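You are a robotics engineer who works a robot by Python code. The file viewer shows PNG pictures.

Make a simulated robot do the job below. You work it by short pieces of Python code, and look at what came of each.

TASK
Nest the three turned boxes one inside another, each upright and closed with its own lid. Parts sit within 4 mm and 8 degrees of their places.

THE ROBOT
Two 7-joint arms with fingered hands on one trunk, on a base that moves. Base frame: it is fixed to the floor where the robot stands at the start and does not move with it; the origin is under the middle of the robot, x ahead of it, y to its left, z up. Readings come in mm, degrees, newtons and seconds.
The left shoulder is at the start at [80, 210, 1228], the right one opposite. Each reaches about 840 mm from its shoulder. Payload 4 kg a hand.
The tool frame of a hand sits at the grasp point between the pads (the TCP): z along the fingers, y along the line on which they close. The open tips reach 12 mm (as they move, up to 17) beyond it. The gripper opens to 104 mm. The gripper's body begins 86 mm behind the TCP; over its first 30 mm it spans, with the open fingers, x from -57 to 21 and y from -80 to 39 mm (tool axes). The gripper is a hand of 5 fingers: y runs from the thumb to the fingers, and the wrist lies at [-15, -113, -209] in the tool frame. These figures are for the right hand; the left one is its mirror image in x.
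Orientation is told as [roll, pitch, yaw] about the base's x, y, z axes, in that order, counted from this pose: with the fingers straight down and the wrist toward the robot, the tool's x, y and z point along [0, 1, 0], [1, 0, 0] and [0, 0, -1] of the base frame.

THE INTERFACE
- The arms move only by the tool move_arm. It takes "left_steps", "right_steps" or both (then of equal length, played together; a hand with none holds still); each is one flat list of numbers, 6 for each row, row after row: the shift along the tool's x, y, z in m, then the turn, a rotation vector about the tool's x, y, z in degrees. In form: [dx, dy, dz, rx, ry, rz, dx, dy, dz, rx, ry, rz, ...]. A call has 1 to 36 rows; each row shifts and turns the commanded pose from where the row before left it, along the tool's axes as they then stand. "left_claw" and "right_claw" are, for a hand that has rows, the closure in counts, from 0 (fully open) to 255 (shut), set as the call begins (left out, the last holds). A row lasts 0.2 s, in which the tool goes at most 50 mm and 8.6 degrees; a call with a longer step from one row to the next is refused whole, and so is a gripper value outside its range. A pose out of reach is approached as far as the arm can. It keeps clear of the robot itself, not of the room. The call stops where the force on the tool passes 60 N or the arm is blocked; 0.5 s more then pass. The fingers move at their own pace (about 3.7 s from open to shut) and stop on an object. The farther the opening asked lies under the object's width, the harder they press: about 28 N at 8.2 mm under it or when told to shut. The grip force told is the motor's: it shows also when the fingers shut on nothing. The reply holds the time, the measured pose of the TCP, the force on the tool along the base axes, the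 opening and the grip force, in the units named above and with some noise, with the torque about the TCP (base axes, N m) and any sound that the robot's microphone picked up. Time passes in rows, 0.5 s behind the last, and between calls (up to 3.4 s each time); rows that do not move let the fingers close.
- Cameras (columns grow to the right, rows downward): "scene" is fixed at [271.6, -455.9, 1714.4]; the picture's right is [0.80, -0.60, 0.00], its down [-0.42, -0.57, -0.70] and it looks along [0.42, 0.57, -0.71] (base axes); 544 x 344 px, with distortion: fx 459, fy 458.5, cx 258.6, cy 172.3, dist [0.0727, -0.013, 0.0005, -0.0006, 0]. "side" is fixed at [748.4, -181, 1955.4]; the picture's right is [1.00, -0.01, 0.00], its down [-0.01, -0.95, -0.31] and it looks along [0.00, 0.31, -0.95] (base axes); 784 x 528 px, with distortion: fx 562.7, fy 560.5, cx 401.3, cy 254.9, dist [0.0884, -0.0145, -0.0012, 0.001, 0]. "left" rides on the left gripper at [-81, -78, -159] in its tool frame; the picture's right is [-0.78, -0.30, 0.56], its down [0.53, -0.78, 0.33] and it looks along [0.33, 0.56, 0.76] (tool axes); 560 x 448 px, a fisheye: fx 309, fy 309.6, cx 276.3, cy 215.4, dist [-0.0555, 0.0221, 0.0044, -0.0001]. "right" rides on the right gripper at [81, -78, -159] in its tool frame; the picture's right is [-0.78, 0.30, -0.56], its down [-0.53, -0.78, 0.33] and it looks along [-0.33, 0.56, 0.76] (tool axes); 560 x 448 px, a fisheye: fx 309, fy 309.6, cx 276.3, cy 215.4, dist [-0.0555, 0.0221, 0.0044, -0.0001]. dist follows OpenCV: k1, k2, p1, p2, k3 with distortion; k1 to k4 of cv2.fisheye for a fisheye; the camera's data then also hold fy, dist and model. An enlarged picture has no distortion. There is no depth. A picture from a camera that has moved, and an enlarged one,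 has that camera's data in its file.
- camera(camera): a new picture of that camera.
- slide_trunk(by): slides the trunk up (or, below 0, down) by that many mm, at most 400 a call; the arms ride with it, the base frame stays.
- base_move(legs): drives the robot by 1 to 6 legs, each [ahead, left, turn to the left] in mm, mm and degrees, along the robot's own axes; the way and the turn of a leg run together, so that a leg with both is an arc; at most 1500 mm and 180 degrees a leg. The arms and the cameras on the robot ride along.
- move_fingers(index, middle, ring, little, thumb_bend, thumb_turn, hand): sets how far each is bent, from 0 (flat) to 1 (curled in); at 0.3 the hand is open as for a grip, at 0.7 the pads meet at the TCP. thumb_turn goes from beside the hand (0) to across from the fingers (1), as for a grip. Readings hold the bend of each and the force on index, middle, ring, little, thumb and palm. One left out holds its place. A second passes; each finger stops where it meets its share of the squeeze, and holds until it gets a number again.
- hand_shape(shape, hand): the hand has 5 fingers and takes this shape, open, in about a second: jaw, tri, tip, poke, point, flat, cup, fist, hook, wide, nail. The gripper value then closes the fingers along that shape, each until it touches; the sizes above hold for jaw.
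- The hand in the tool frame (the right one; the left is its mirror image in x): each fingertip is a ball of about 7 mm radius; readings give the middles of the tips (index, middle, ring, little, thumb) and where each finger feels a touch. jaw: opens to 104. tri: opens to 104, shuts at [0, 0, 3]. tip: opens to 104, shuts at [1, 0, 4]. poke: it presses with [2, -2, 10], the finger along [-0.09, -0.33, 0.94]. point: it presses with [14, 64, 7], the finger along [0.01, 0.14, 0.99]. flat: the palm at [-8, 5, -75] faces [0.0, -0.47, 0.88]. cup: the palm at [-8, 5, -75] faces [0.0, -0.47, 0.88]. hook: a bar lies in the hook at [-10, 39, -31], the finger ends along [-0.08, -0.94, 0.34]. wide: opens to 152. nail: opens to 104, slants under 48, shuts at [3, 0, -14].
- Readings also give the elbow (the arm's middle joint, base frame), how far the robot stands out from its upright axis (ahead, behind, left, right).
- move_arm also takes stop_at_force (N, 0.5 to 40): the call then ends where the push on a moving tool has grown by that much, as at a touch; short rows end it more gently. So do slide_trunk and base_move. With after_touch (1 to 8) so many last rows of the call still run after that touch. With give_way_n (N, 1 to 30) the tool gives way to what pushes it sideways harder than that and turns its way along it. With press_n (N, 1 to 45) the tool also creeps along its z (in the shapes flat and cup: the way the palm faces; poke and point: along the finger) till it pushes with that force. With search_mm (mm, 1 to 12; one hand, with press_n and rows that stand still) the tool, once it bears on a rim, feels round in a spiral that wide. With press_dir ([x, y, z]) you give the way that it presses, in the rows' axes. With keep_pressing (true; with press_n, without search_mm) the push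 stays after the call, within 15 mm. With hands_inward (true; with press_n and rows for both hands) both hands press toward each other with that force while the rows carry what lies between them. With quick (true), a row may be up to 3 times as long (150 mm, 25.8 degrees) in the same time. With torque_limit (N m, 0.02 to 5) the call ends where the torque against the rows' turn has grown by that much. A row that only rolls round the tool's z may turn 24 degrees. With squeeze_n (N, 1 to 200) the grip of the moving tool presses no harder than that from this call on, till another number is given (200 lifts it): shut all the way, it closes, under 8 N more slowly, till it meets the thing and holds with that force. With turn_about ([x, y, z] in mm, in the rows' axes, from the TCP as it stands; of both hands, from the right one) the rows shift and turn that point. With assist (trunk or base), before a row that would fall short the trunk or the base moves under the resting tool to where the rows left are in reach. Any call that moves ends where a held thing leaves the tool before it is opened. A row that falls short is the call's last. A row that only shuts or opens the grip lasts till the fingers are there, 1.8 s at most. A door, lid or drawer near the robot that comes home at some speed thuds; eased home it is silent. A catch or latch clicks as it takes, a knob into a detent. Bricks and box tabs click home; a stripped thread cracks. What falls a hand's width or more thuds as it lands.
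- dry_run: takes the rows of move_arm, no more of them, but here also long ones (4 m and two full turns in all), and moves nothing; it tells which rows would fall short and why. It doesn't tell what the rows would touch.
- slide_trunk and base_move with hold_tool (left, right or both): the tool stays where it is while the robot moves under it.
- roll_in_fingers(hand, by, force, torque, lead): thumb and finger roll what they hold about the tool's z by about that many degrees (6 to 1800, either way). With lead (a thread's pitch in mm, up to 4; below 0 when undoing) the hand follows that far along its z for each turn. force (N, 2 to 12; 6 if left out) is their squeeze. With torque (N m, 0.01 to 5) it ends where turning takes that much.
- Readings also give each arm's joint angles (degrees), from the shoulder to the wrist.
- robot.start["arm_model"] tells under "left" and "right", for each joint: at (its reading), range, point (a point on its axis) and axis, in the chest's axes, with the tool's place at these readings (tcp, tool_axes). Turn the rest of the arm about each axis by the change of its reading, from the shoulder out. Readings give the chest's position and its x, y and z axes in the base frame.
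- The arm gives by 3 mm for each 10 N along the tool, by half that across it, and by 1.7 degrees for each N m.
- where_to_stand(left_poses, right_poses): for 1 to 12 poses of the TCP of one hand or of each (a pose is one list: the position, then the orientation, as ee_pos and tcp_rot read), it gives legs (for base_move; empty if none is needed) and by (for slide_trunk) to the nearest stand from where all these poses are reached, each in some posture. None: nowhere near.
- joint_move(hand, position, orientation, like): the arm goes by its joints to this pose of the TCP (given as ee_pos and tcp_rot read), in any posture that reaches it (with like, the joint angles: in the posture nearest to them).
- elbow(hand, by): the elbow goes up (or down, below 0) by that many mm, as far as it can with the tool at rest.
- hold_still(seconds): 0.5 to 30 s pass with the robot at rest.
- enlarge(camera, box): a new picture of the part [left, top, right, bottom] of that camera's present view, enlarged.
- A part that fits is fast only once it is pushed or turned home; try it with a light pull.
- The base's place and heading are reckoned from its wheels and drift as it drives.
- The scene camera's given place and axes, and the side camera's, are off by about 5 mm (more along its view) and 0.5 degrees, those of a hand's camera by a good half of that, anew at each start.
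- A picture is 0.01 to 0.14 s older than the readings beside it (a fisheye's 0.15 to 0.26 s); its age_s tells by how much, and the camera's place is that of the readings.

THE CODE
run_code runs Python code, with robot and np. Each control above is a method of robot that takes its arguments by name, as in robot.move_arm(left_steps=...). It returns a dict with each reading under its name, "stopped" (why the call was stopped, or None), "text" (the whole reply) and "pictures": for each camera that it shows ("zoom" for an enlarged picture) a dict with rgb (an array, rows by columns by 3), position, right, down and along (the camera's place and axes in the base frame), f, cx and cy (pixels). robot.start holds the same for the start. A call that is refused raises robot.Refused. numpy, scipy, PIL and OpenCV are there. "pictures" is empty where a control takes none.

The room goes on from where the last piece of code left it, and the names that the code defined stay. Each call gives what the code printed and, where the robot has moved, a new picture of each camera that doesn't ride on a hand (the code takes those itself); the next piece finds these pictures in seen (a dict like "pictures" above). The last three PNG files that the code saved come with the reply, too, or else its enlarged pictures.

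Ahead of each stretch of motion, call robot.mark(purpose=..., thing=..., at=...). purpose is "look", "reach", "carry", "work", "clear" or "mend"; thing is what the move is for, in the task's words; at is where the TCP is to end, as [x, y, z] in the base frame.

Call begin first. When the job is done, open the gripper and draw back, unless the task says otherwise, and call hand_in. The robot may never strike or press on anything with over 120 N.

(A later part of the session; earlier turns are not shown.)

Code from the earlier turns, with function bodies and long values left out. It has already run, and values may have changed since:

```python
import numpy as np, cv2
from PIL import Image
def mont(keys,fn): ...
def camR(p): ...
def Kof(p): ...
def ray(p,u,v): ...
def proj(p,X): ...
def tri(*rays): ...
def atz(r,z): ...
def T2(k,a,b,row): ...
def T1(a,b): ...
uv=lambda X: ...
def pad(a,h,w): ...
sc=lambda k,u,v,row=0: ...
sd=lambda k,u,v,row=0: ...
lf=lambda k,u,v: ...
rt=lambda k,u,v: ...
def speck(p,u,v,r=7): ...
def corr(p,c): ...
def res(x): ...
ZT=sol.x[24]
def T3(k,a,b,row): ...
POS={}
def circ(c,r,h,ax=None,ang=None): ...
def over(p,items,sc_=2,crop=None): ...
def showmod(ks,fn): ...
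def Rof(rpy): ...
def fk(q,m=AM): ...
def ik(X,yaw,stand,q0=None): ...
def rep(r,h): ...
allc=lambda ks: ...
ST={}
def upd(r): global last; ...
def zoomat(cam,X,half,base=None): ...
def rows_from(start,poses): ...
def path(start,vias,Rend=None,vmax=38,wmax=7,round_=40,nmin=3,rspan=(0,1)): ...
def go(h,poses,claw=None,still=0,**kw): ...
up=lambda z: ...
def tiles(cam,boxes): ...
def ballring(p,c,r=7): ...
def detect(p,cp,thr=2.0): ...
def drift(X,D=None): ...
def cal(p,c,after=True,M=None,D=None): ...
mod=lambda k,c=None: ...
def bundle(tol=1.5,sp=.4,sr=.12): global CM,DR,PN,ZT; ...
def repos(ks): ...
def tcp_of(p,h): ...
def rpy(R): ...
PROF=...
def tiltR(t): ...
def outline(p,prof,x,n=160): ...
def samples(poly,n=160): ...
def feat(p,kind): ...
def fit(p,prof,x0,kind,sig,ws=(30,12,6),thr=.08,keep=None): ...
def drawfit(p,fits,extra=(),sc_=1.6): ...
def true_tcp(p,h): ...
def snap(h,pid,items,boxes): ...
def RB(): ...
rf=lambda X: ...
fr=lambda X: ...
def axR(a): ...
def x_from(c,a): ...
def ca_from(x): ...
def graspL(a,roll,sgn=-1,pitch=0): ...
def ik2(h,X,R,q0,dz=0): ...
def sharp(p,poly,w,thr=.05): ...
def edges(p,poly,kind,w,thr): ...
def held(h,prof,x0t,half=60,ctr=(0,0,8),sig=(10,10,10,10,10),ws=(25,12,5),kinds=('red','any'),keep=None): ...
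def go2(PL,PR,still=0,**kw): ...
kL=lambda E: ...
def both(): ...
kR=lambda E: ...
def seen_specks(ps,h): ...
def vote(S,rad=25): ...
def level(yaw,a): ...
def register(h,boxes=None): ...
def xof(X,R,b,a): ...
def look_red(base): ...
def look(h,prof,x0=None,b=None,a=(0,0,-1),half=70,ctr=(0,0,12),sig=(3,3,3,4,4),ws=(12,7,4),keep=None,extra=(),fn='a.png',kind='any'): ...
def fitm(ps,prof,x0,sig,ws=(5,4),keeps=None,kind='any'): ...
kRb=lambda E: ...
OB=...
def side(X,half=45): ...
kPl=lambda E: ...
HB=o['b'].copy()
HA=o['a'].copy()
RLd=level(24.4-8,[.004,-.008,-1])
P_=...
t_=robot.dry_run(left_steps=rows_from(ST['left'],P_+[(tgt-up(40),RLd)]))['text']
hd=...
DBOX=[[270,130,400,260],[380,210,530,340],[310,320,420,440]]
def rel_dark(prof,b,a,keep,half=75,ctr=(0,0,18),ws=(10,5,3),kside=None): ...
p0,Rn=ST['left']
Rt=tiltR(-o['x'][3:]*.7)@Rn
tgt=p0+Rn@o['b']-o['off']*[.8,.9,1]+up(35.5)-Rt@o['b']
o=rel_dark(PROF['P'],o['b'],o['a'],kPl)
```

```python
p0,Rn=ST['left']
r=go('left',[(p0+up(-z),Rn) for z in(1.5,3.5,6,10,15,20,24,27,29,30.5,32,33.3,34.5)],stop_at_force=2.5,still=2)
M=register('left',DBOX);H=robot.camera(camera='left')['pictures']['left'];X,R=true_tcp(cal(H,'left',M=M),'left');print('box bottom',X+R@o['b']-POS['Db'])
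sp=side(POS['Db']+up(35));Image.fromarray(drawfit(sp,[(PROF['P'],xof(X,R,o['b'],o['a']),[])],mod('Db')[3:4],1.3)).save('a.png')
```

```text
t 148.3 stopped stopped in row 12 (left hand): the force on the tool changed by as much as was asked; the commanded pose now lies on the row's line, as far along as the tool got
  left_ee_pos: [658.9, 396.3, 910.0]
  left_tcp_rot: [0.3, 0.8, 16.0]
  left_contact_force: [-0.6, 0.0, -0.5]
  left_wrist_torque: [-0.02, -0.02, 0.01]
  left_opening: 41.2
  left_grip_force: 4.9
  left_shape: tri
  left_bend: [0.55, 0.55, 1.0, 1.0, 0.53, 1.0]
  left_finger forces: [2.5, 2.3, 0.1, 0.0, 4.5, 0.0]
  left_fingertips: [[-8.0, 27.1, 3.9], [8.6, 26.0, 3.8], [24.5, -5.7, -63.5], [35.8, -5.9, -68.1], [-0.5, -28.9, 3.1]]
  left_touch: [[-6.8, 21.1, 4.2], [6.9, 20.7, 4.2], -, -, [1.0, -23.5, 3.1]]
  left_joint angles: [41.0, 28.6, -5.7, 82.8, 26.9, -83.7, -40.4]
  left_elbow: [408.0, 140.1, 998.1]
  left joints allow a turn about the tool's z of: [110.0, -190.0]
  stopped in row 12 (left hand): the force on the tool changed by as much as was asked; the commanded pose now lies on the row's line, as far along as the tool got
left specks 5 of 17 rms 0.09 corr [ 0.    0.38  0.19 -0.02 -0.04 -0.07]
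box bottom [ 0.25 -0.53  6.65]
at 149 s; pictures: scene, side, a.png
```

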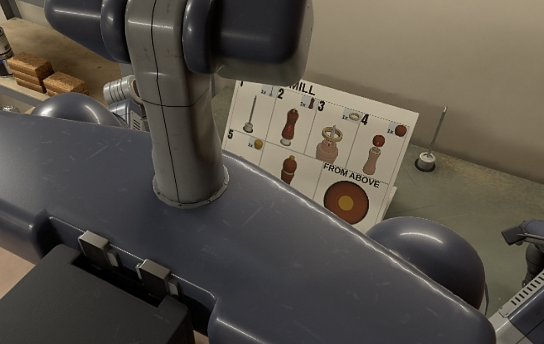

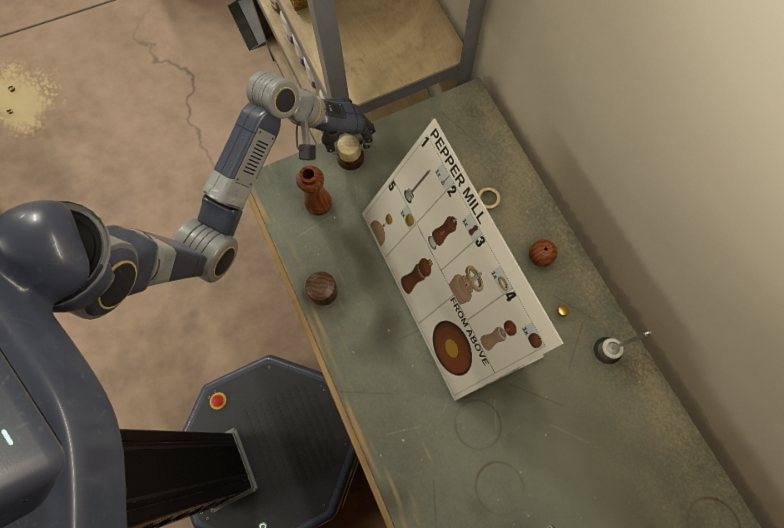

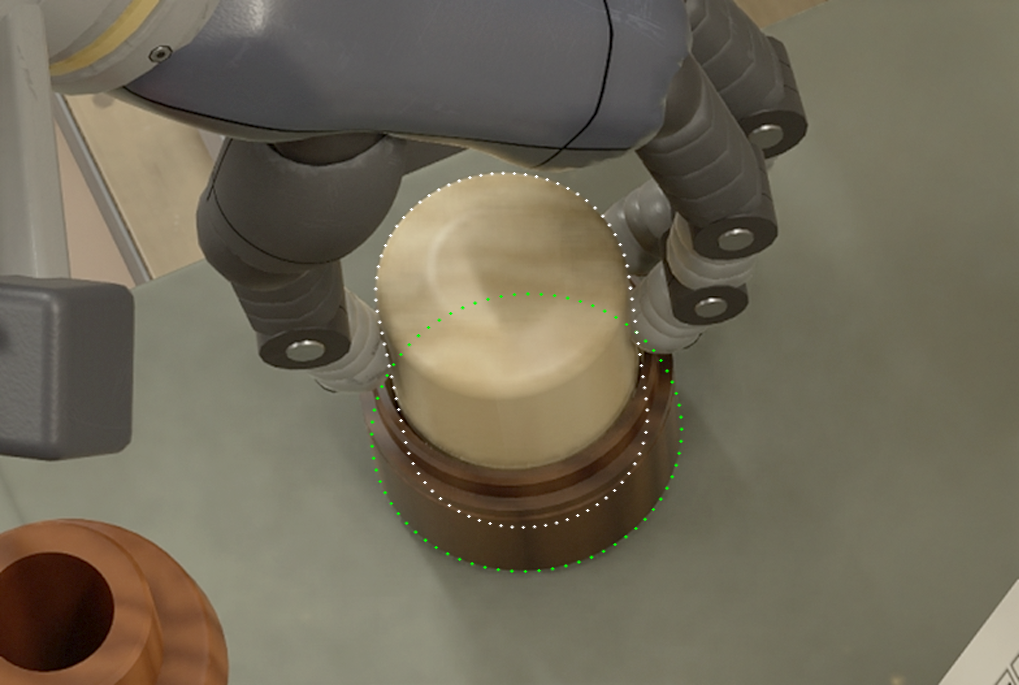

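```python
p0,Rn=ST['left'];RLl=Rof([0,0,24.4-45]);pre=POS['Dl']+up(80)
P_=[(p0+up(.5),Rn),(p0+up(1),Rn),(p0+up(2),Rn)]+path((p0+up(2),Rn),[np.r_[p0[:2],1035],fr([450,260,1035]),pre+up(30),pre],RLl,vmax=36,round_=55,rspan=(.25,.9))
t_=robot.dry_run(left_steps=rows_from(ST['left'],P_+[(POS['Dl']+up(35),RLl)]))['text'];print(len(P_),t_)
def mill_gap(PP,extra=()):
    pts=np.array([[0,-52,5],[0,-58,-30],[-9,52,5],[9,52,5],[-20,60,-40],[-24,-80,-86],[58,-80,-86],[58,41,-50],[58,-10,-50],[-85,-80,-135]]+list(extra),float);m=1e9
    for X,R in PP:
        W=X+pts@R.T;dr=np.maximum(np.linalg.norm(W[:,:2]-OB['mill'][:2],axis=1)-28,0);dz=np.maximum(W[:,2]-998,0);m=min(m,np.hypot(dr,dz).min())
    return m
print('gap to mill',mill_gap(P_))
if t_.startswith('every row') and mill_gap(P_)>20:
    robot.mark(purpose='reach',thing='lid of the large box',at=[float(v) for v in POS['Dl']+up(36)])
    r=go('left',P_,claw=76,still=3)
    o=look('left',PROF['Dl'],np.r_[POS['Dl'],0,0],ctr=(0,0,55),half=75,sig=(4,4,.1,.05,.05),ws=(20,10,5));print(o['x'][:3]-POS['Dl'])
    sp=side(POS['Db']+up(35));xp,Ep=fitm([sp],PROF['P'],np.r_[POS['Db']+up(6.6),0,0],(3,3,.1,.05,.05),ws=(10,5),keeps=[lambda E:E[:,1]<260]);print('pale in dark',xp[:3]-POS['Db'])
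    Image.fromarray(drawfit(sp,[(PROF['P'],xp,Ep[0])],mod('Db')[3:4],1.2)).save('b.png')
```

```text
19 every row is in reach
left fingertips at the last pose, as now bent (base frame): [[628.0, 83.0, 890.0], [633.0, 100.0, 890.0], [608.0, 126.0, 957.0], [612.0, 136.0, 963.0], [578.0, 110.0, 891.0]]
gap to mill 31.548660978920267
t 156.7 stopped None
  left_ee_pos: [606.1, 98.5, 939.3]
  left_tcp_rot: [0.3, -0.3, -20.2]
  left_contact_force: [0.6, -0.1, -0.3]
  left_mean force: [0.13, -0.04, 0.03]
  left_wrist_torque: [-0.01, 0.01, -0.03]
  left_opening: 72.0
  left_grip_force: 0.0
  left_shape: tri
  left_bend: [0.42, 0.42, 0.95, 0.96, 0.43, 0.99]
  left_finger forces: [0.0, 0.0, 0.0, 0.1, 0.1, 0.1]
  left_fingertips: [[-9.0, 42.8, 4.2], [8.5, 44.1, 4.0], [25.4, -7.4, -54.8], [35.5, -8.7, -62.1], [0.5, -44.9, 3.0]]
  left_joint angles: [30.0, -6.8, -13.2, 128.7, 31.2, -100.6, -50.2]
  left_elbow: [322.3, -12.1, 971.9]
  left joints allow a turn about the tool's z of: [30.0, -100.0]
left specks 41 of 72 rms 0.2 corr [ 0.85 -0.7   1.26 -0.05 -0.01  0.08]
fit [604.7   99.38 860.1    0.    -0.01] [154] 0.71
tcp seen [605.55  98.   939.34] reading [606.1  98.5 939.3] in tool [ 0.57 -1.58 79.24] [0.005, 0.004, -1.0]
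[ 0.04  0.15 -0.12]
fit [657.55 395.61 866.82   0.    -0.  ] [77] 0.02
pale in dark [ 0.01 -0.42  6.6 ]
at 159 s; pictures: scene, side, a.png, b.png
```

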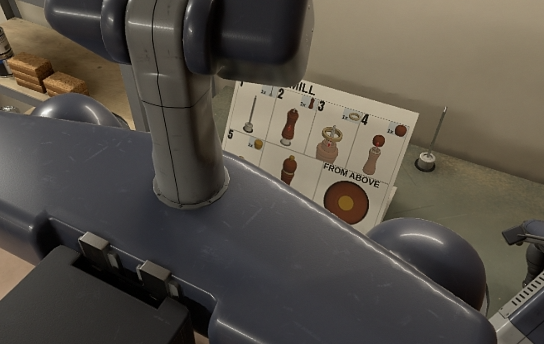

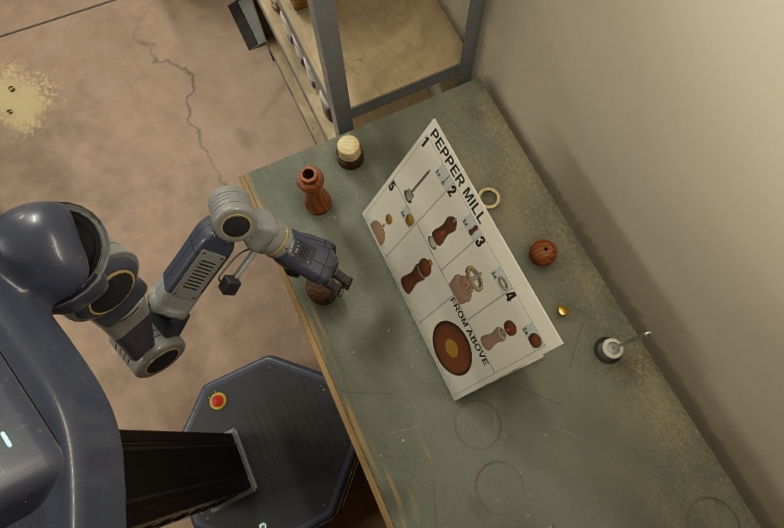

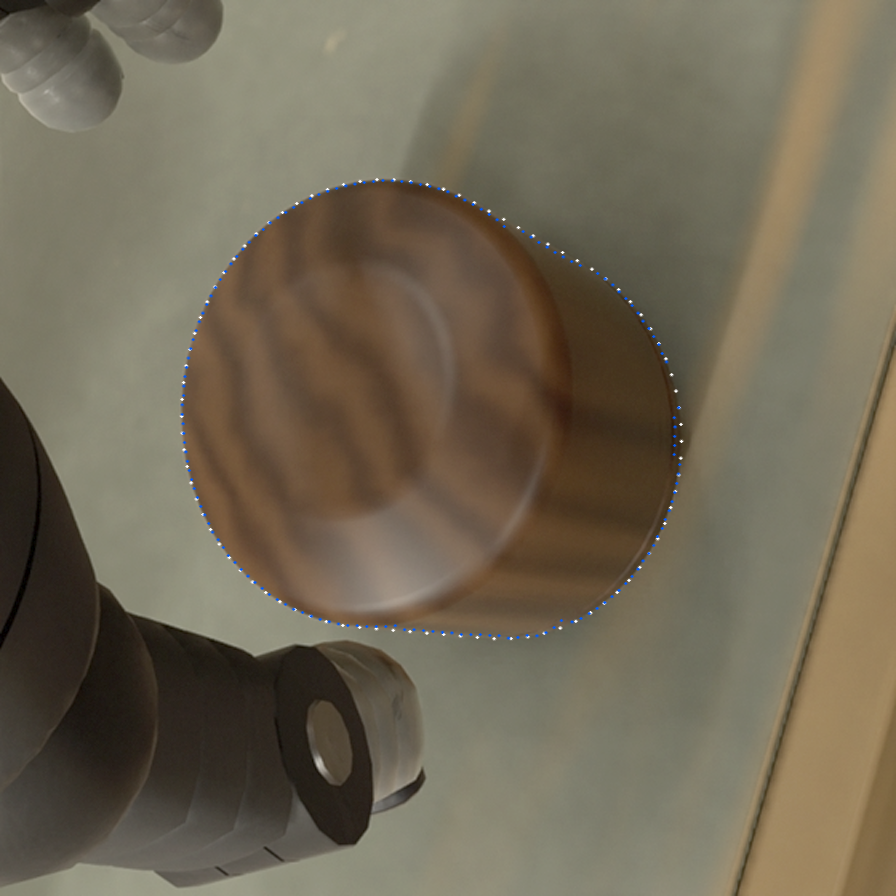

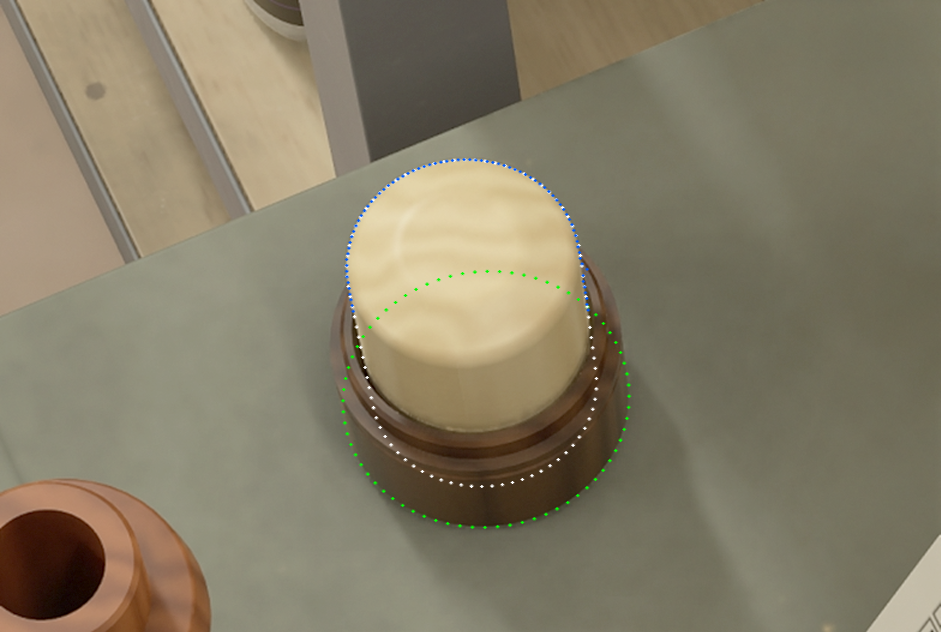

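```python
p0,Rn=ST['left'];d=o['x'][:3]+up(32)-(o['X']+o['R']@[0,.2,3.7]);tgt=p0+d
r=go('left',path(ST['left'],[tgt+up(28),tgt],None,vmax=14,round_=12),still=2)
o=look('left',PROF['Dl'],o['x'],ctr=(0,0,12),half=80,sig=(4,4,.1,.05,.05),ws=(20,10,5))
g=o['b']+o['a']*(o['b'][2]-3.7);print('axis at pad height',g)
e=g[:2]-[0,.2];e=np.where(np.abs(e)>.9,e*.7,0);p0,Rn=ST['left']
kD=lambda E:~((E[:,1]>345)&(E[:,0]<345))&~((E[:,0]<135)&(E[:,1]>240))
if np.abs(g[:2]).max()<4 and r['stopped'] is None:
    r=go('left',[(p0+Rn@np.r_[e,0],Rn)],claw=130,squeeze_n=5,still=7)
    o=look('left',PROF['Dl'],o['x'],ctr=(0,0,12),half=80,sig=(3,3,.1,.3,.3),ws=(16,8,4),keep=kD)
```

```text
t 162.3 stopped None
  left_ee_pos: [605.2, 100.7, 896.2]
  left_tcp_rot: [0.1, -0.1, -20.2]
  left_contact_force: [-0.1, 0.1, -0.6]
  left_mean force: [0.05, -0.29, -0.13]
  left_wrist_torque: [0.02, 0.02, 0.01]
  left_opening: 72.0
  left_grip_force: 0.0
  left_shape: tri
  left_bend: [0.42, 0.42, 0.95, 0.96, 0.43, 0.99]
  left_finger forces: [0.1, 0.0, 0.0, 0.1, 0.0, 0.0]
  left_fingertips: [[-9.0, 42.8, 4.2], [8.5, 44.1, 4.0], [25.4, -7.4, -54.8], [35.5, -8.7, -62.1], [0.5, -44.9, 3.0]]
  left_joint angles: [30.1, -12.4, -11.7, 123.1, 30.3, -92.3, -57.5]
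  left_elbow: [309.0, -37.2, 980.5]
  left joints allow a turn about the tool's z of: [40.0, -30.0]
left specks 23 of 36 rms 0.22 corr [ 0.48 -1.34  1.53 -0.12  0.02 -0.01]
fit [605.13  99.36 860.04  -0.    -0.01] [136] 0.4
tcp seen [604.96 100.03 895.63] reading [605.2 100.7 896.2] in tool [-0.62  0.39 35.59] [0.001, -0.0, -1.0]
axis at pad height [-0.58  0.38  3.7 ]
t 167.3 stopped None
  left_ee_pos: [605.3, 100.7, 896.3]
  left_tcp_rot: [0.1, -0.1, -20.2]
  left_contact_force: [-0.1, 0.5, -0.7]
  left_mean force: [0.0, 0.03, 0.15]
  left_wrist_torque: [0.02, 0.0, 0.0]
  left_opening: 53.1
  left_grip_force: 5.3
  left_shape: tri
  left_bend: [0.49, 0.49, 1.0, 1.0, 0.5, 1.0]
  left_finger forces: [2.3, 1.9, 0.0, 0.0, 4.4, 0.1]
  left_fingertips: [[-8.7, 33.8, 3.1], [9.0, 33.8, 3.3], [25.1, -5.6, -63.5], [36.5, -6.2, -68.8], [-0.4, -34.7, 2.9]]
  left_touch: [[-8.2, 29.0, 4.6], [5.7, 29.2, 4.0], -, -, [0.2, -29.1, 2.9]]
  left_joint angles: [30.1, -12.4, -11.7, 123.1, 30.3, -92.3, -57.5]
  left_elbow: [309.0, -37.2, 980.5]
  left joints allow a turn about the tool's z of: [40.0, -30.0]
left specks 24 of 44 rms 0.19 corr [ 1.14 -0.69  1.49 -0.01 -0.1   0.04]
fit [605.08  98.83 860.07  -0.22  -0.06] [96] 0.48
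tcp seen [604.69 100.1  895.38] reading [605.3 100.7 896.3] in tool [-1.17  0.71 35.31] [0.006, 0.0, -1.0]
at 169 s; pictures: scene, side, a.png
```

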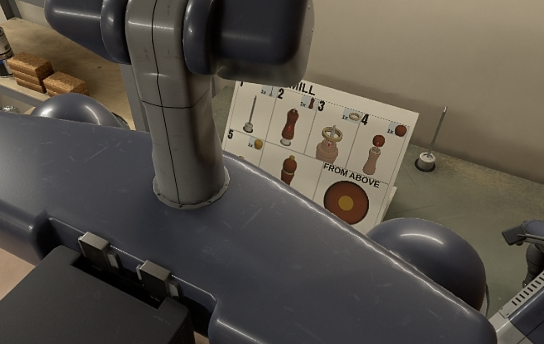

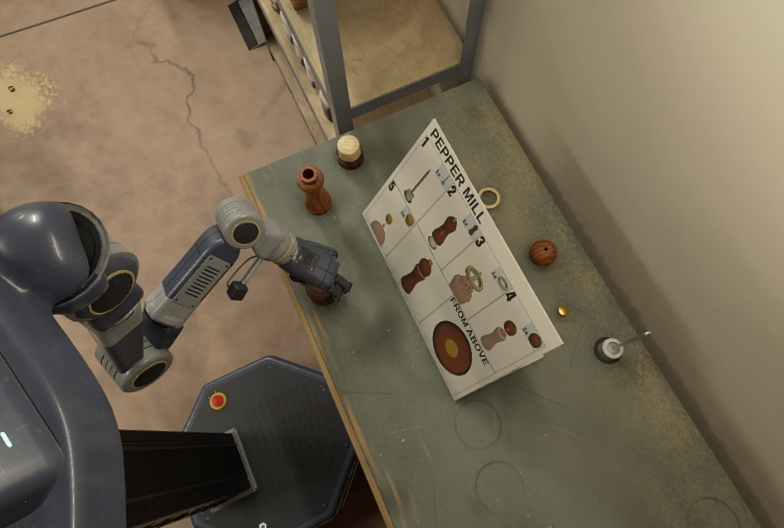

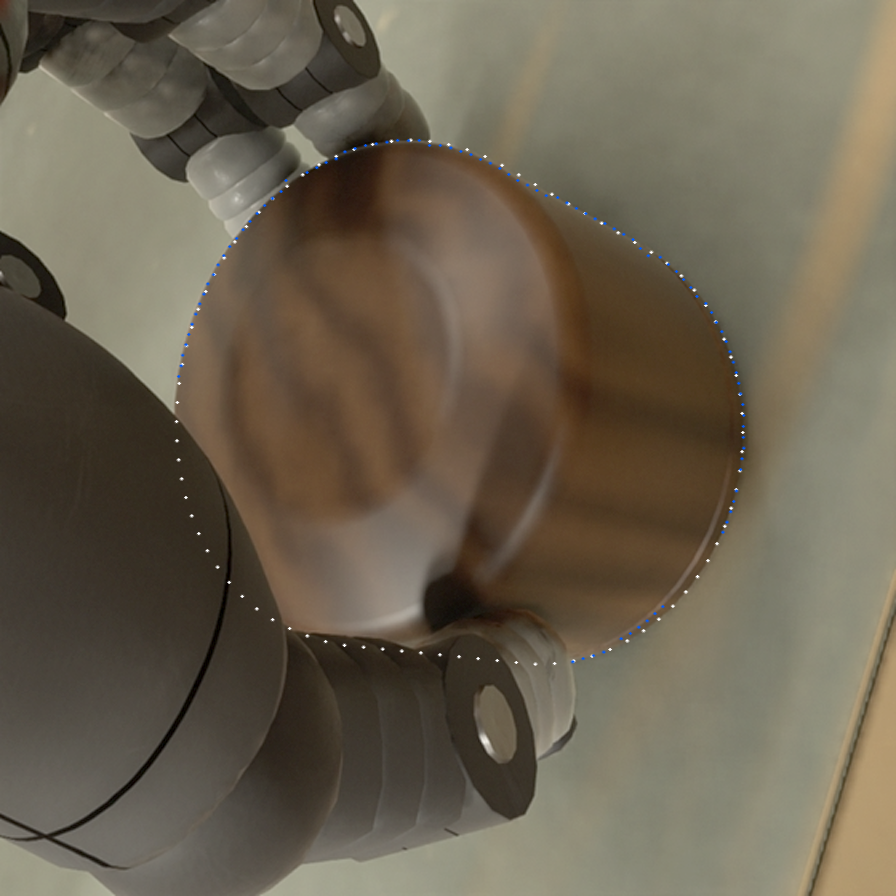

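```python
HB=o['b'].copy();HA=o['a'].copy();p0,Rn=ST['left'];RLd=Rof([0.1,0.2,24.4-8]);tgt=POS['Db']+up(69.5)-RLd@HB+[.5,.7,0]
P_=path(ST['left'],[p0+up(55),fr([430,220,1050]),fr([480,340,1056]),np.r_[tgt[:2],1048],tgt],RLd,vmax=34,round_=50,rspan=(.1,.7))
t_=robot.dry_run(left_steps=rows_from(ST['left'],P_+[(tgt-up(50),RLd)]))['text'];gp=mill_gap(P_,[list(v) for v in circ(np.zeros(3),30,36)[::6]]);print(len(P_),t_,gp)
if t_.startswith('every row') and gp>20:
    r=go('left',P_,still=3)
    o=rel_dark(PROF['Dl'],HB,HA,kD,half=85,ctr=(0,0,22))
```

```text
18 every row is in reach
left fingertips at the last pose, as now bent (base frame): [[692.0, 399.0, 909.0], [687.0, 416.0, 910.0], [645.0, 421.0, 979.0], [641.0, 432.0, 984.0], [624.0, 389.0, 912.0]] 28.396773297416665
t 175.2 stopped None
  left_ee_pos: [656.1, 399.6, 963.5]
  left_tcp_rot: [0.2, 0.0, 16.4]
  left_contact_force: [0.6, 0.5, -0.8]
  left_mean force: [-0.09, -0.25, -0.15]
  left_wrist_torque: [-0.01, -0.04, -0.02]
  left_opening: 53.2
  left_grip_force: 4.9
  left_shape: tri
  left_bend: [0.49, 0.5, 1.0, 1.0, 0.5, 1.0]
  left_finger forces: [2.4, 1.9, 0.1, 0.0, 4.4, 0.0]
  left_fingertips: [[-9.2, 33.9, 3.5], [9.0, 33.8, 3.3], [25.1, -5.6, -63.5], [36.5, -6.2, -68.8], [-0.4, -35.5, 3.3]]
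  left_touch: [[-8.4, 28.5, 4.3], [6.3, 28.0, 2.8], -, -, [-0.6, -28.6, 3.6]]
  left_joint angles: [41.5, 33.4, -5.2, 87.1, 27.9, -91.5, -36.8]
  left_elbow: [415.0, 166.7, 1006.9]
  left joints allow a turn about the tool's z of: [120.0, -210.0]
left specks 7 of 34 rms 0.12 corr [ 0.46 -0.02  0.92  0.01 -0.02  0.02]
fit [656.98 397.68 929.13   0.59  -0.92] [102] 0.03
fit [656.7  397.87 929.26   0.8   -0.43] [100, 156] 0.55
fit [657.42 395.98 860.43  -0.     0.  ] [86, 88] 0.45
tcp seen [656.18 398.38 964.5 ] reading [656.1 399.6 963.5] dark box [-0.11 -0.05  0.21] 
OFF [-0.73  1.89 68.83] tilt [ 0.8  -0.43] in tool [-0.77  0.29 35.25]
at 176 s; pictures: scene, side, a.png
```

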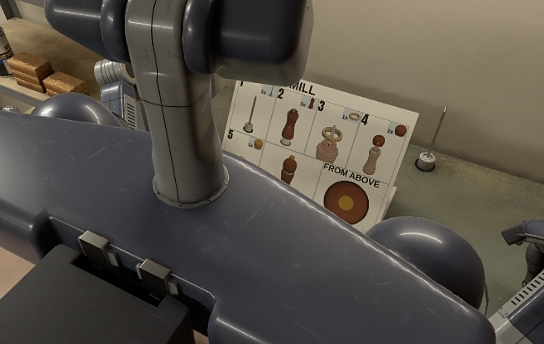

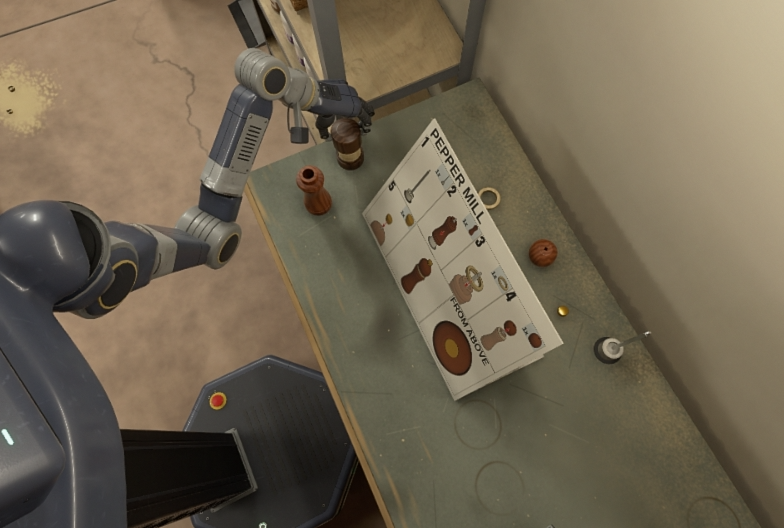

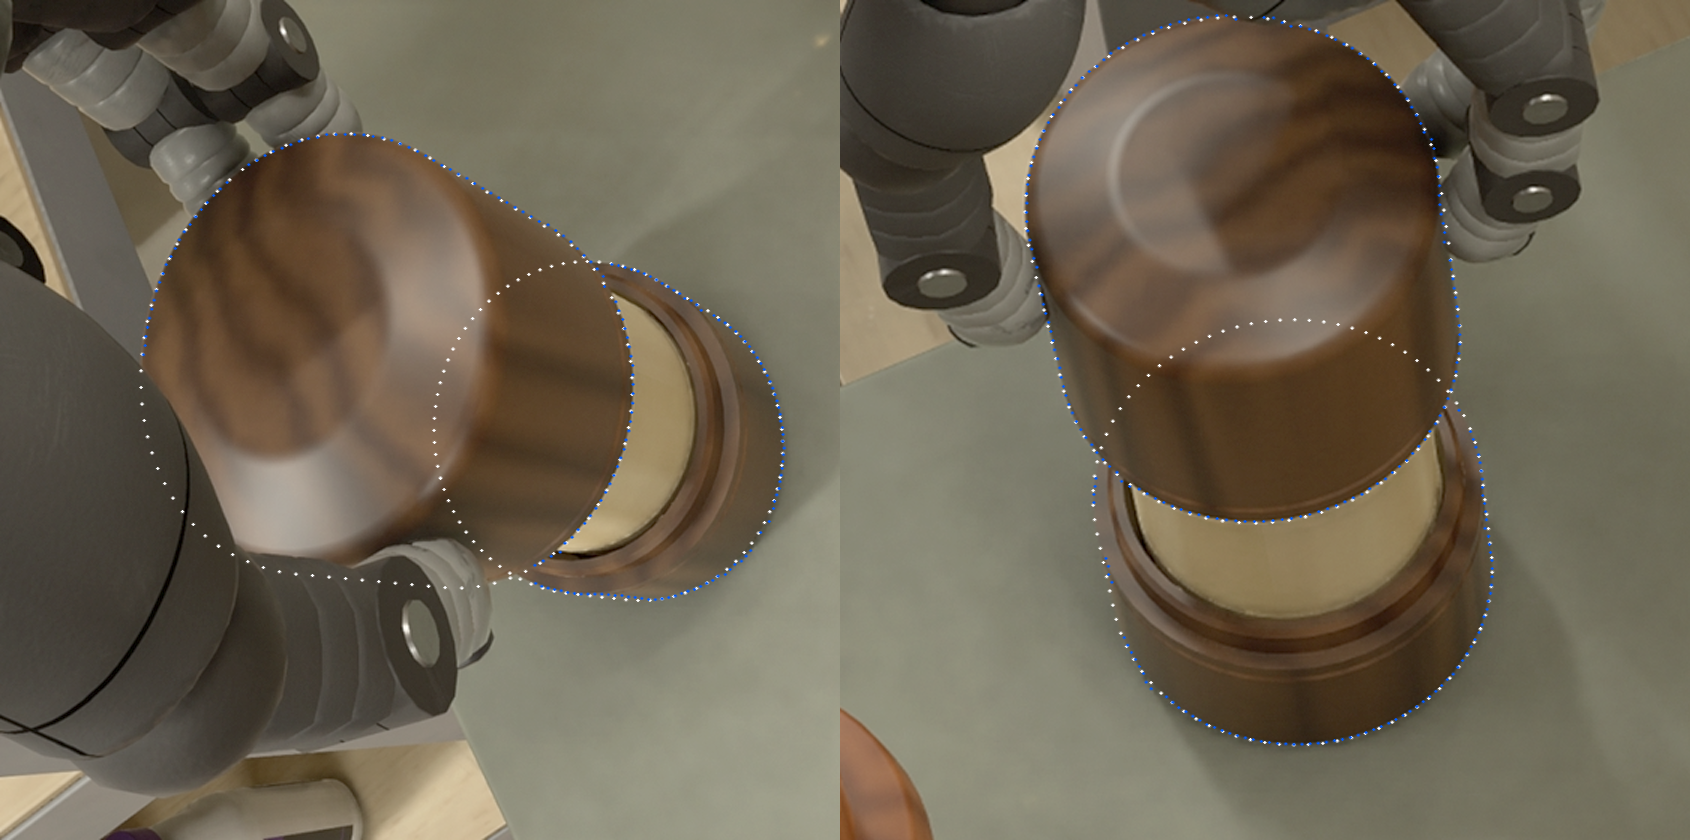

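```python
p0,Rn=ST['left'];tgt=p0-o['off']+up(35.7)
robot.mark(purpose='carry',thing='lid of the large box',at=[float(v) for v in tgt-up(8)])
r=go('left',path(ST['left'],[tgt+up(28),tgt],None,vmax=7,round_=3),still=3,stop_at_force=3)
o=rel_dark(PROF['Dl'],o['b'],o['a'],kD,half=85,ctr=(0,0,22),ws=(6,4,3))
```

```text
t 178.7 stopped None
  left_ee_pos: [657.5, 396.3, 931.0]
  left_tcp_rot: [0.2, 0.0, 16.4]
  left_contact_force: [-0.3, -1.6, -0.7]
  left_mean force: [-0.05, -0.26, 0.02]
  left_wrist_torque: [0.02, 0.0, -0.03]
  left_opening: 53.3
  left_grip_force: 5.1
  left_shape: tri
  left_bend: [0.49, 0.49, 1.0, 1.0, 0.5, 1.0]
  left_finger forces: [2.3, 2.1, 0.1, 0.0, 4.4, 0.0]
  left_fingertips: [[-7.8, 34.1, 4.2], [9.0, 33.8, 3.3], [25.1, -5.6, -63.5], [36.5, -6.2, -68.8], [-0.1, -35.4, 3.2]]
  left_touch: [[-6.9, 29.4, 4.2], [8.4, 28.3, 4.3], -, -, [-0.3, -29.1, 3.3]]
  left_joint angles: [41.3, 29.9, -5.2, 85.1, 27.5, -86.5, -39.2]
  left_elbow: [411.6, 150.4, 996.5]
  left joints allow a turn about the tool's z of: [120.0, -200.0]
left specks 5 of 29 rms 0.08 corr [-0.02  0.43  0.12  0.02 -0.    0.05]
fit [657.46 396.02 895.92  -0.03  -0.97] [99] 0.12
fit [657.52 396.11 895.66  -0.43  -0.69] [97, 149] 0.46
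fit [657.39 395.98 860.4   -0.    -0.  ] [66, 72] 0.47
tcp seen [656.83 396.89 931.05] reading [657.5 396.3 931. ] dark box [-0.15 -0.04  0.18] 
OFF [ 0.13  0.13 35.26] tilt [-0.43 -0.69] in tool [-0.98  0.41 35.39]
at 180 s; pictures: scene, side, a.png
```

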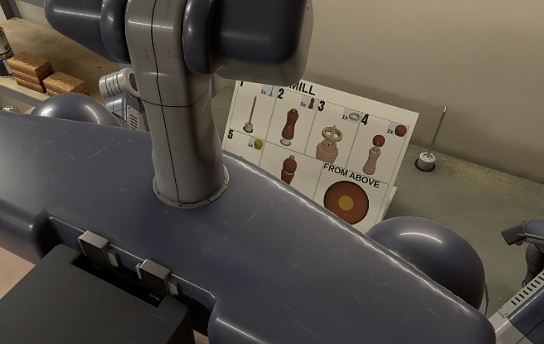

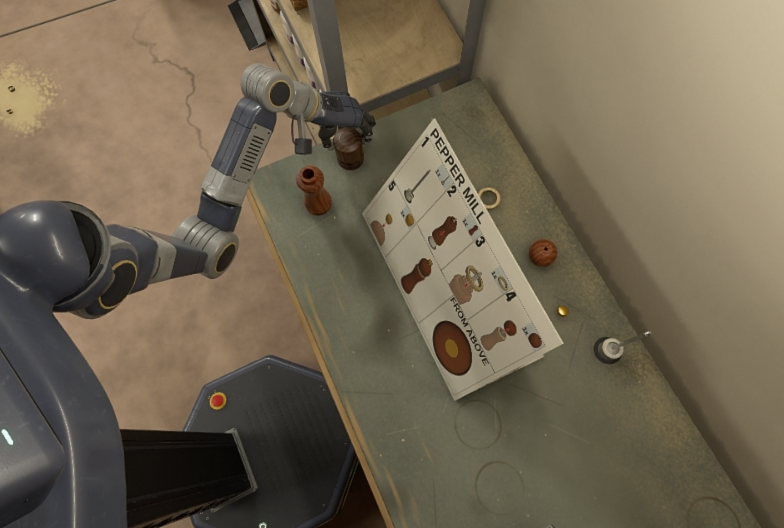

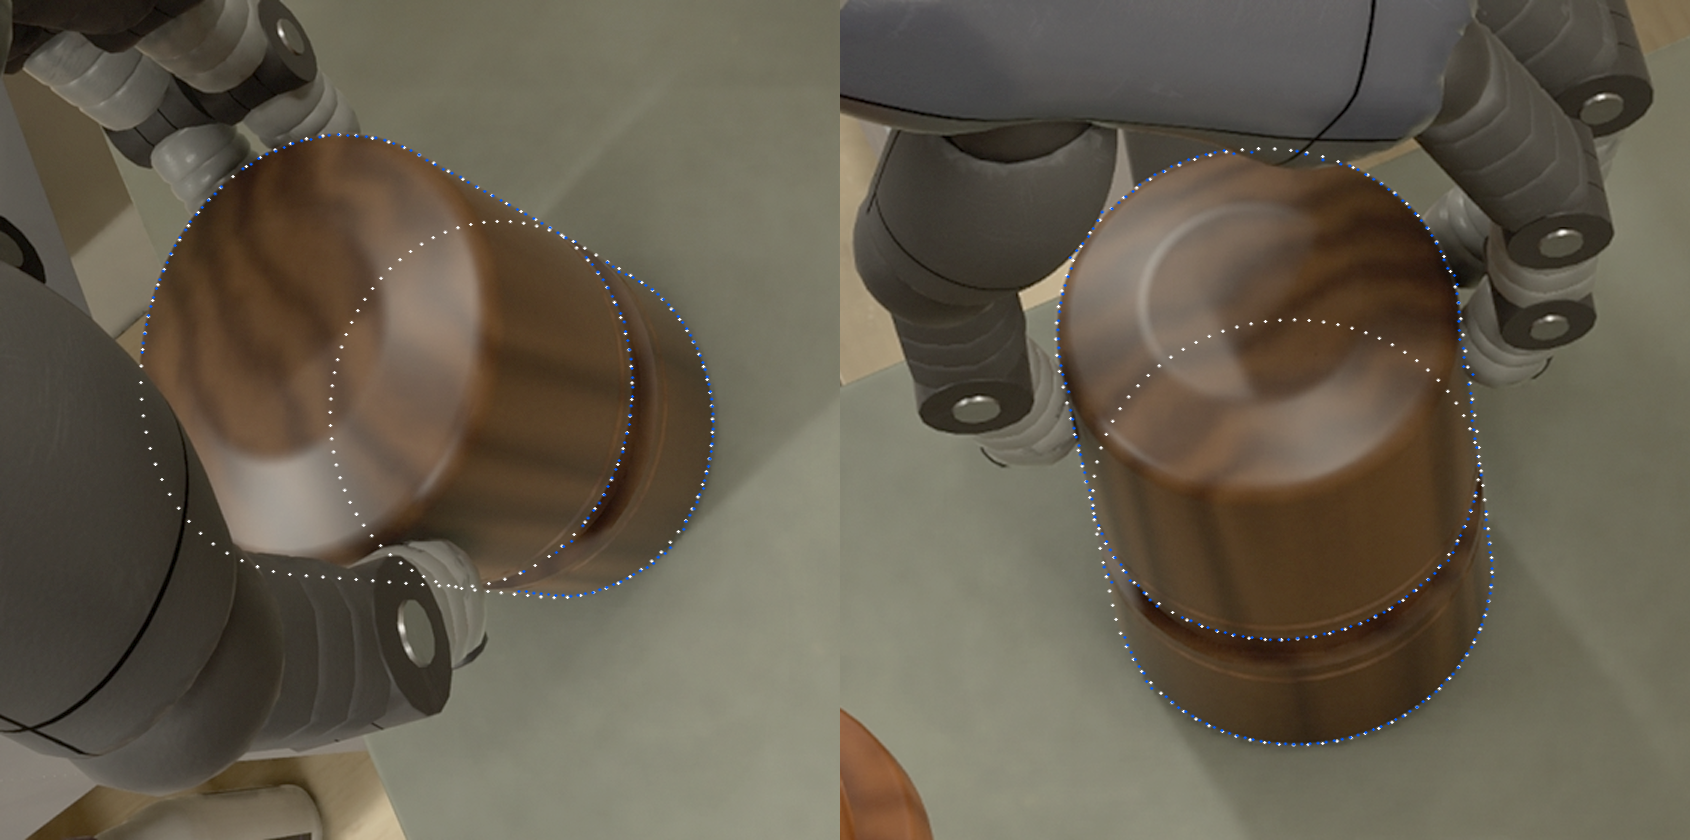

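```python
p0,Rn=ST['left']
robot.mark(purpose='work',thing='lid of the large box',at=[float(v) for v in p0-up(11)])
r=go('left',[(p0+up(-1.1*i),Rn) for i in range(1,10)],stop_at_force=3,still=2)
o=rel_dark(PROF['Dl'],o['b']-[0,0,.6],o['a'],kD,half=85,ctr=(0,0,22),ws=(6,4,3))
if o['off'][2]<29.5 and np.abs(o['x'][3:]).max()<2.5:
    p0,Rn=ST['left']
    r=go('left',[(p0+up(-1.2*i),Rn) for i in range(1,8)],claw=137,squeeze_n=12,stop_at_force=18,still=2)
    H=robot.camera(camera='left')['pictures']['left'];d=H['position']-POS['Db'];d[2]=0;d/=np.linalg.norm(d)
    a_=zoomat('left',POS['Db']+d*29+up(27),42,cal(H,'left'));b_=side(POS['Db']+up(40),40)
    Image.fromarray(np.hstack([over(a_,[],1.4),pad(over(b_,[],1.45),784,1100)])).save('b.png')
```

```text
t 182.3 stopped None
  left_ee_pos: [656.7, 397.5, 922.6]
  left_tcp_rot: [0.2, 0.0, 16.4]
  left_contact_force: [0.2, 0.1, 1.4]
  left_mean force: [0.16, -0.85, 1.4]
  left_wrist_torque: [0.02, -0.01, -0.02]
  left_opening: 53.3
  left_grip_force: 5.6
  left_shape: tri
  left_bend: [0.49, 0.49, 1.0, 1.0, 0.5, 1.0]
  left_finger forces: [2.8, 2.1, 0.0, 0.1, 4.2, 0.0]
  left_fingertips: [[-7.8, 34.1, 4.2], [9.0, 33.8, 3.3], [25.1, -5.6, -63.5], [36.5, -6.2, -68.8], [-0.1, -35.4, 3.2]]
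  left_touch: [[-7.1, 28.9, 4.4], [8.1, 28.9, 4.2], -, -, [0.1, -28.4, 2.8]]
  left_joint angles: [41.4, 29.1, -5.2, 84.3, 27.5, -85.1, -40.0]
  left_elbow: [408.8, 148.6, 996.6]
  left joints allow a turn about the tool's z of: [120.0, -200.0]
left specks 5 of 21 rms 0.1 corr [ 1.17  0.24 -0.06  0.04  0.01 -0.  ]
fit [656.63 395.95 888.2    0.09  -0.93] [105] 0.45
fit [656.93 396.28 887.49  -0.31  -0.58] [104, 146] 0.51
fit [657.23 396.19 860.33  -0.    -0.  ] [59, 65] 0.45
tcp seen [656.19 397.19 922.55] reading [656.7 397.5 922.6] dark box [-0.31  0.17  0.11] 
OFF [-0.31  0.09 27.16] tilt [-0.31 -0.58] in tool [-1.12  0.43 35.06]
t 187.2 stopped None
  left_ee_pos: [657.0, 397.8, 918.9]
  left_tcp_rot: [0.3, -0.1, 16.5]
  left_contact_force: [-0.7, 0.1, 10.2]
  left_mean force: [-1.28, -0.52, 9.55]
  left_wrist_torque: [-0.02, 0.02, 0.01]
  left_opening: 51.7
  left_grip_force: 11.3
  left_shape: tri
  left_bend: [0.5, 0.5, 1.0, 1.0, 0.5, 1.0]
  left_finger forces: [5.7, 5.8, 0.0, 0.0, 12.4, 0.0]
  left_fingertips: [[-9.2, 33.5, 4.3], [9.1, 33.0, 3.8], [25.3, -4.7, -65.7], [36.8, -6.5, -69.5], [0.1, -33.8, 1.8]]
  left_touch: [[-7.6, 29.2, 3.4], [8.5, 28.2, 4.2], -, -, [-0.1, -29.3, 3.5]]
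  left_joint angles: [41.2, 28.9, -5.2, 83.7, 27.4, -84.2, -40.1]
  left_elbow: [405.7, 147.8, 995.6]
  left joints allow a turn about the tool's z of: [110.0, -200.0]
at 188 s; pictures: scene, side, a.png, b.png
```

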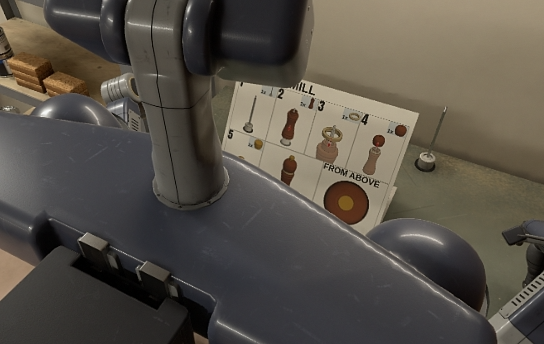

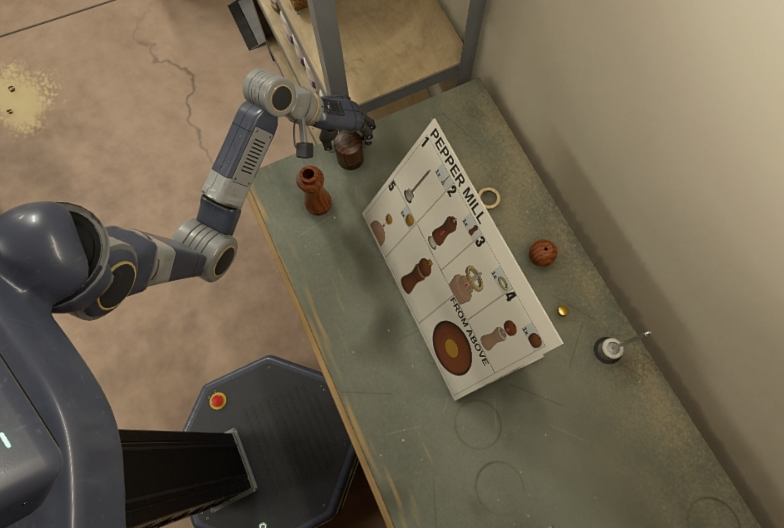

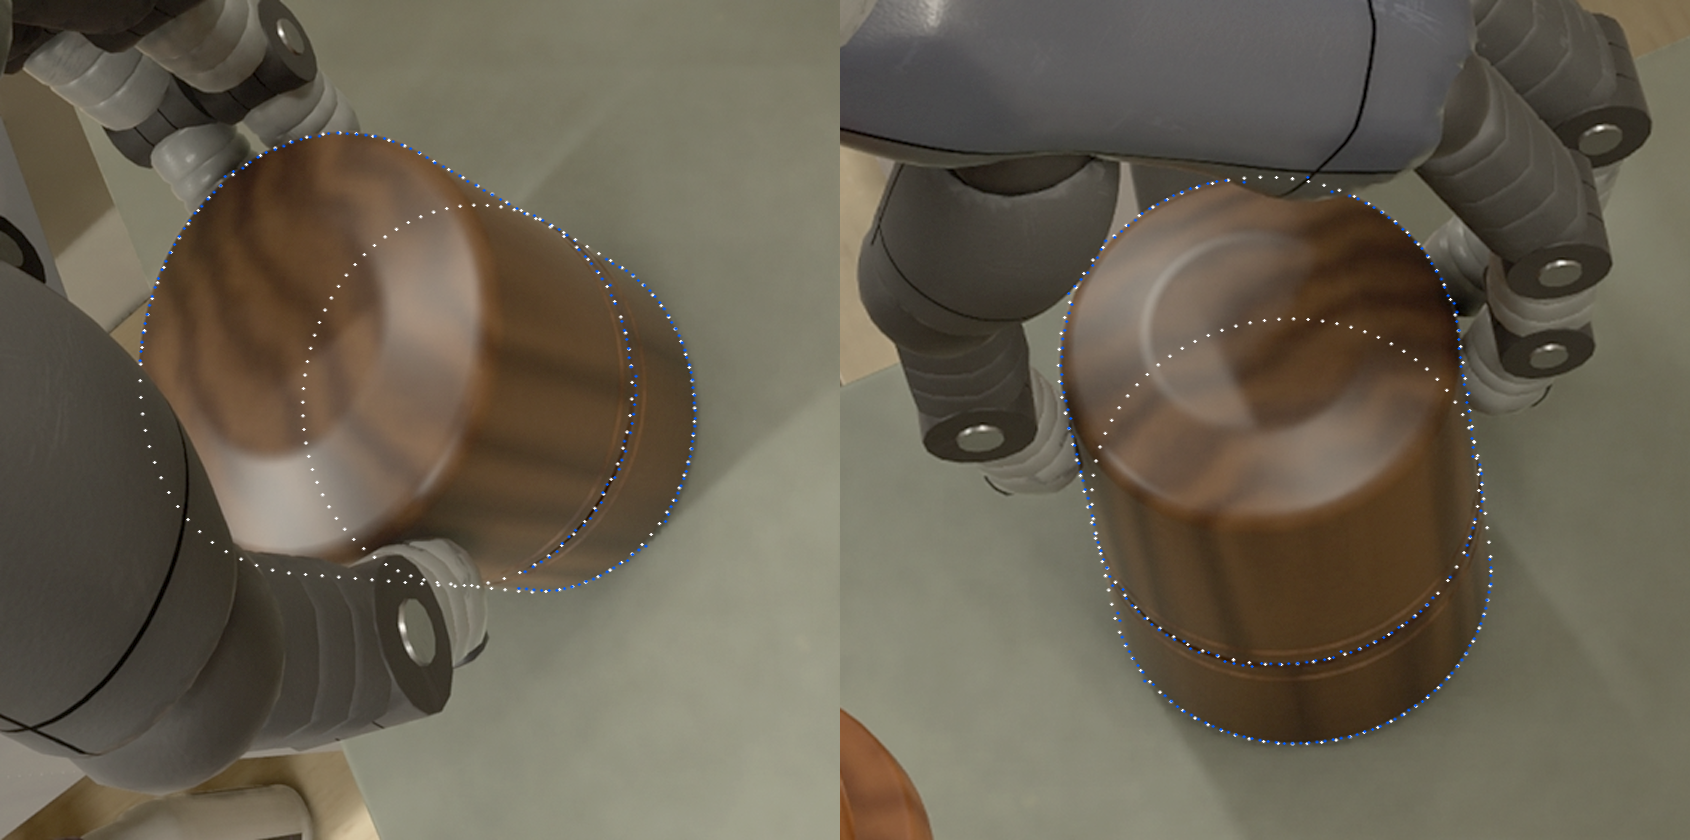

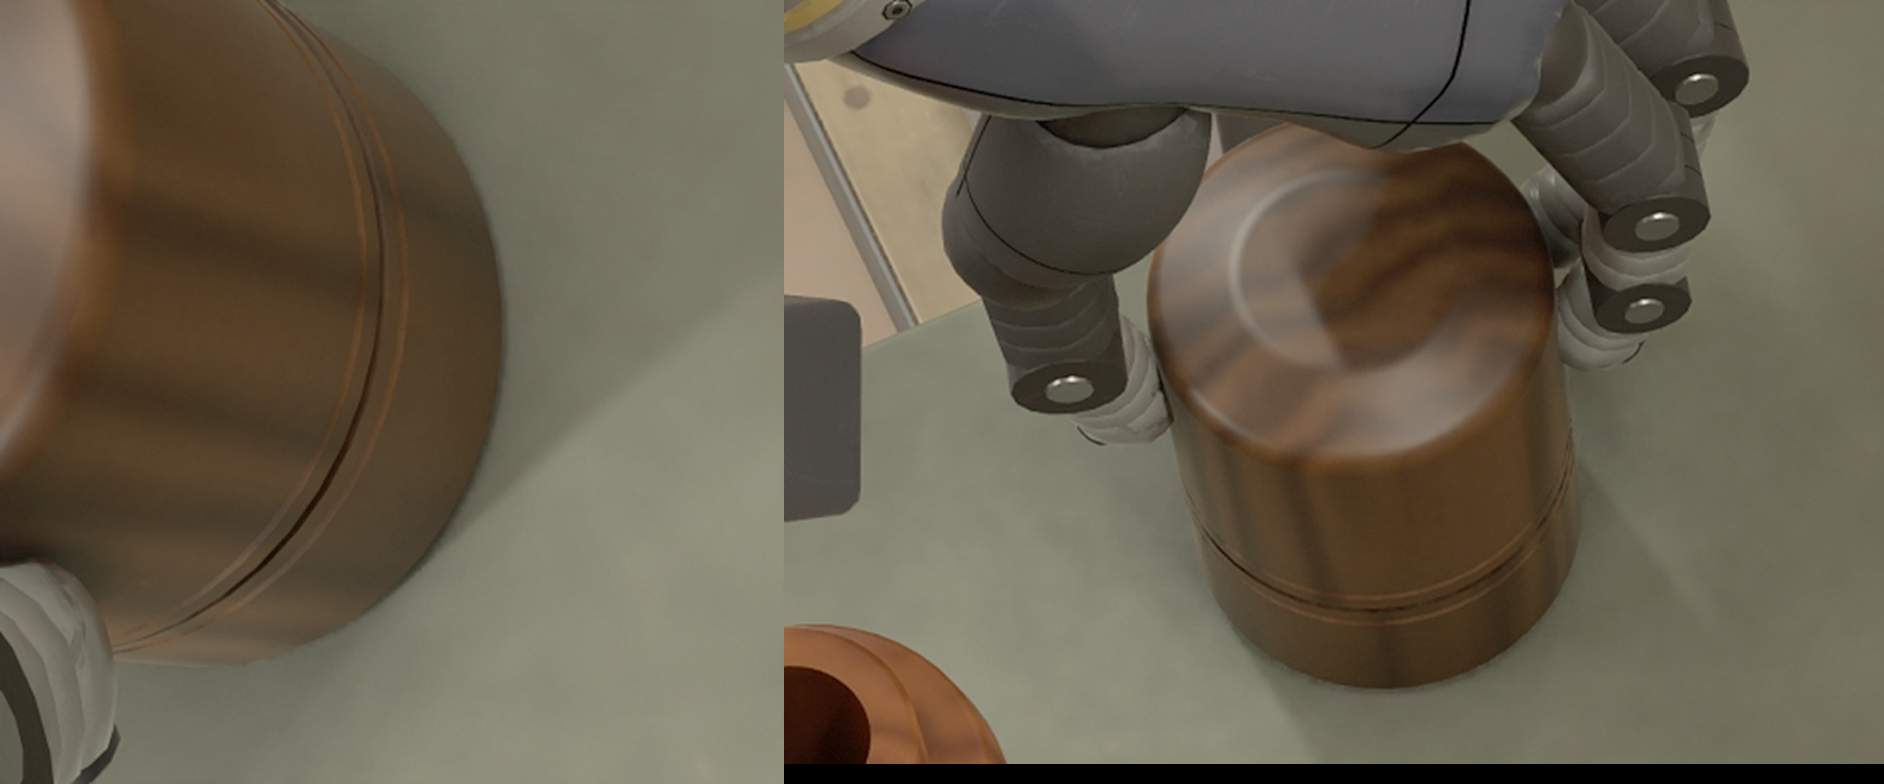

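```python
p0,Rn=ST['left']
r=go('left',[(p0+up(z),Rn) for z in(1.8,3.3)],squeeze_n=6,still=3)
```

```text
t 190.9 stopped None
  left_ee_pos: [656.7, 397.9, 918.8]
  left_tcp_rot: [0.1, 0.1, 16.4]
  left_contact_force: [0.3, 0.2, 4.2]
  left_mean force: [0.18, 0.27, 4.93]
  left_wrist_torque: [-0.01, -0.01, -0.03]
  left_opening: 52.8
  left_grip_force: 6.2
  left_shape: tri
  left_bend: [0.49, 0.49, 1.0, 1.0, 0.5, 1.0]
  left_finger forces: [4.1, 3.5, 0.0, 0.1, 6.8, 0.0]
  left_fingertips: [[-9.0, 33.8, 4.0], [9.3, 34.3, 3.8], [24.6, -4.7, -65.1], [36.8, -6.5, -69.5], [-1.5, -34.1, 3.6]]
  left_touch: [[-7.2, 28.8, 3.3], [6.7, 29.0, 4.0], -, -, [-1.2, -28.7, 3.6]]
  left_joint angles: [41.3, 29.0, -5.2, 83.7, 27.4, -84.6, -40.1]
  left_elbow: [405.7, 147.8, 995.6]
  left joints allow a turn about the tool's z of: [110.0, -200.0]
at 191 s; pictures: scene, side
```

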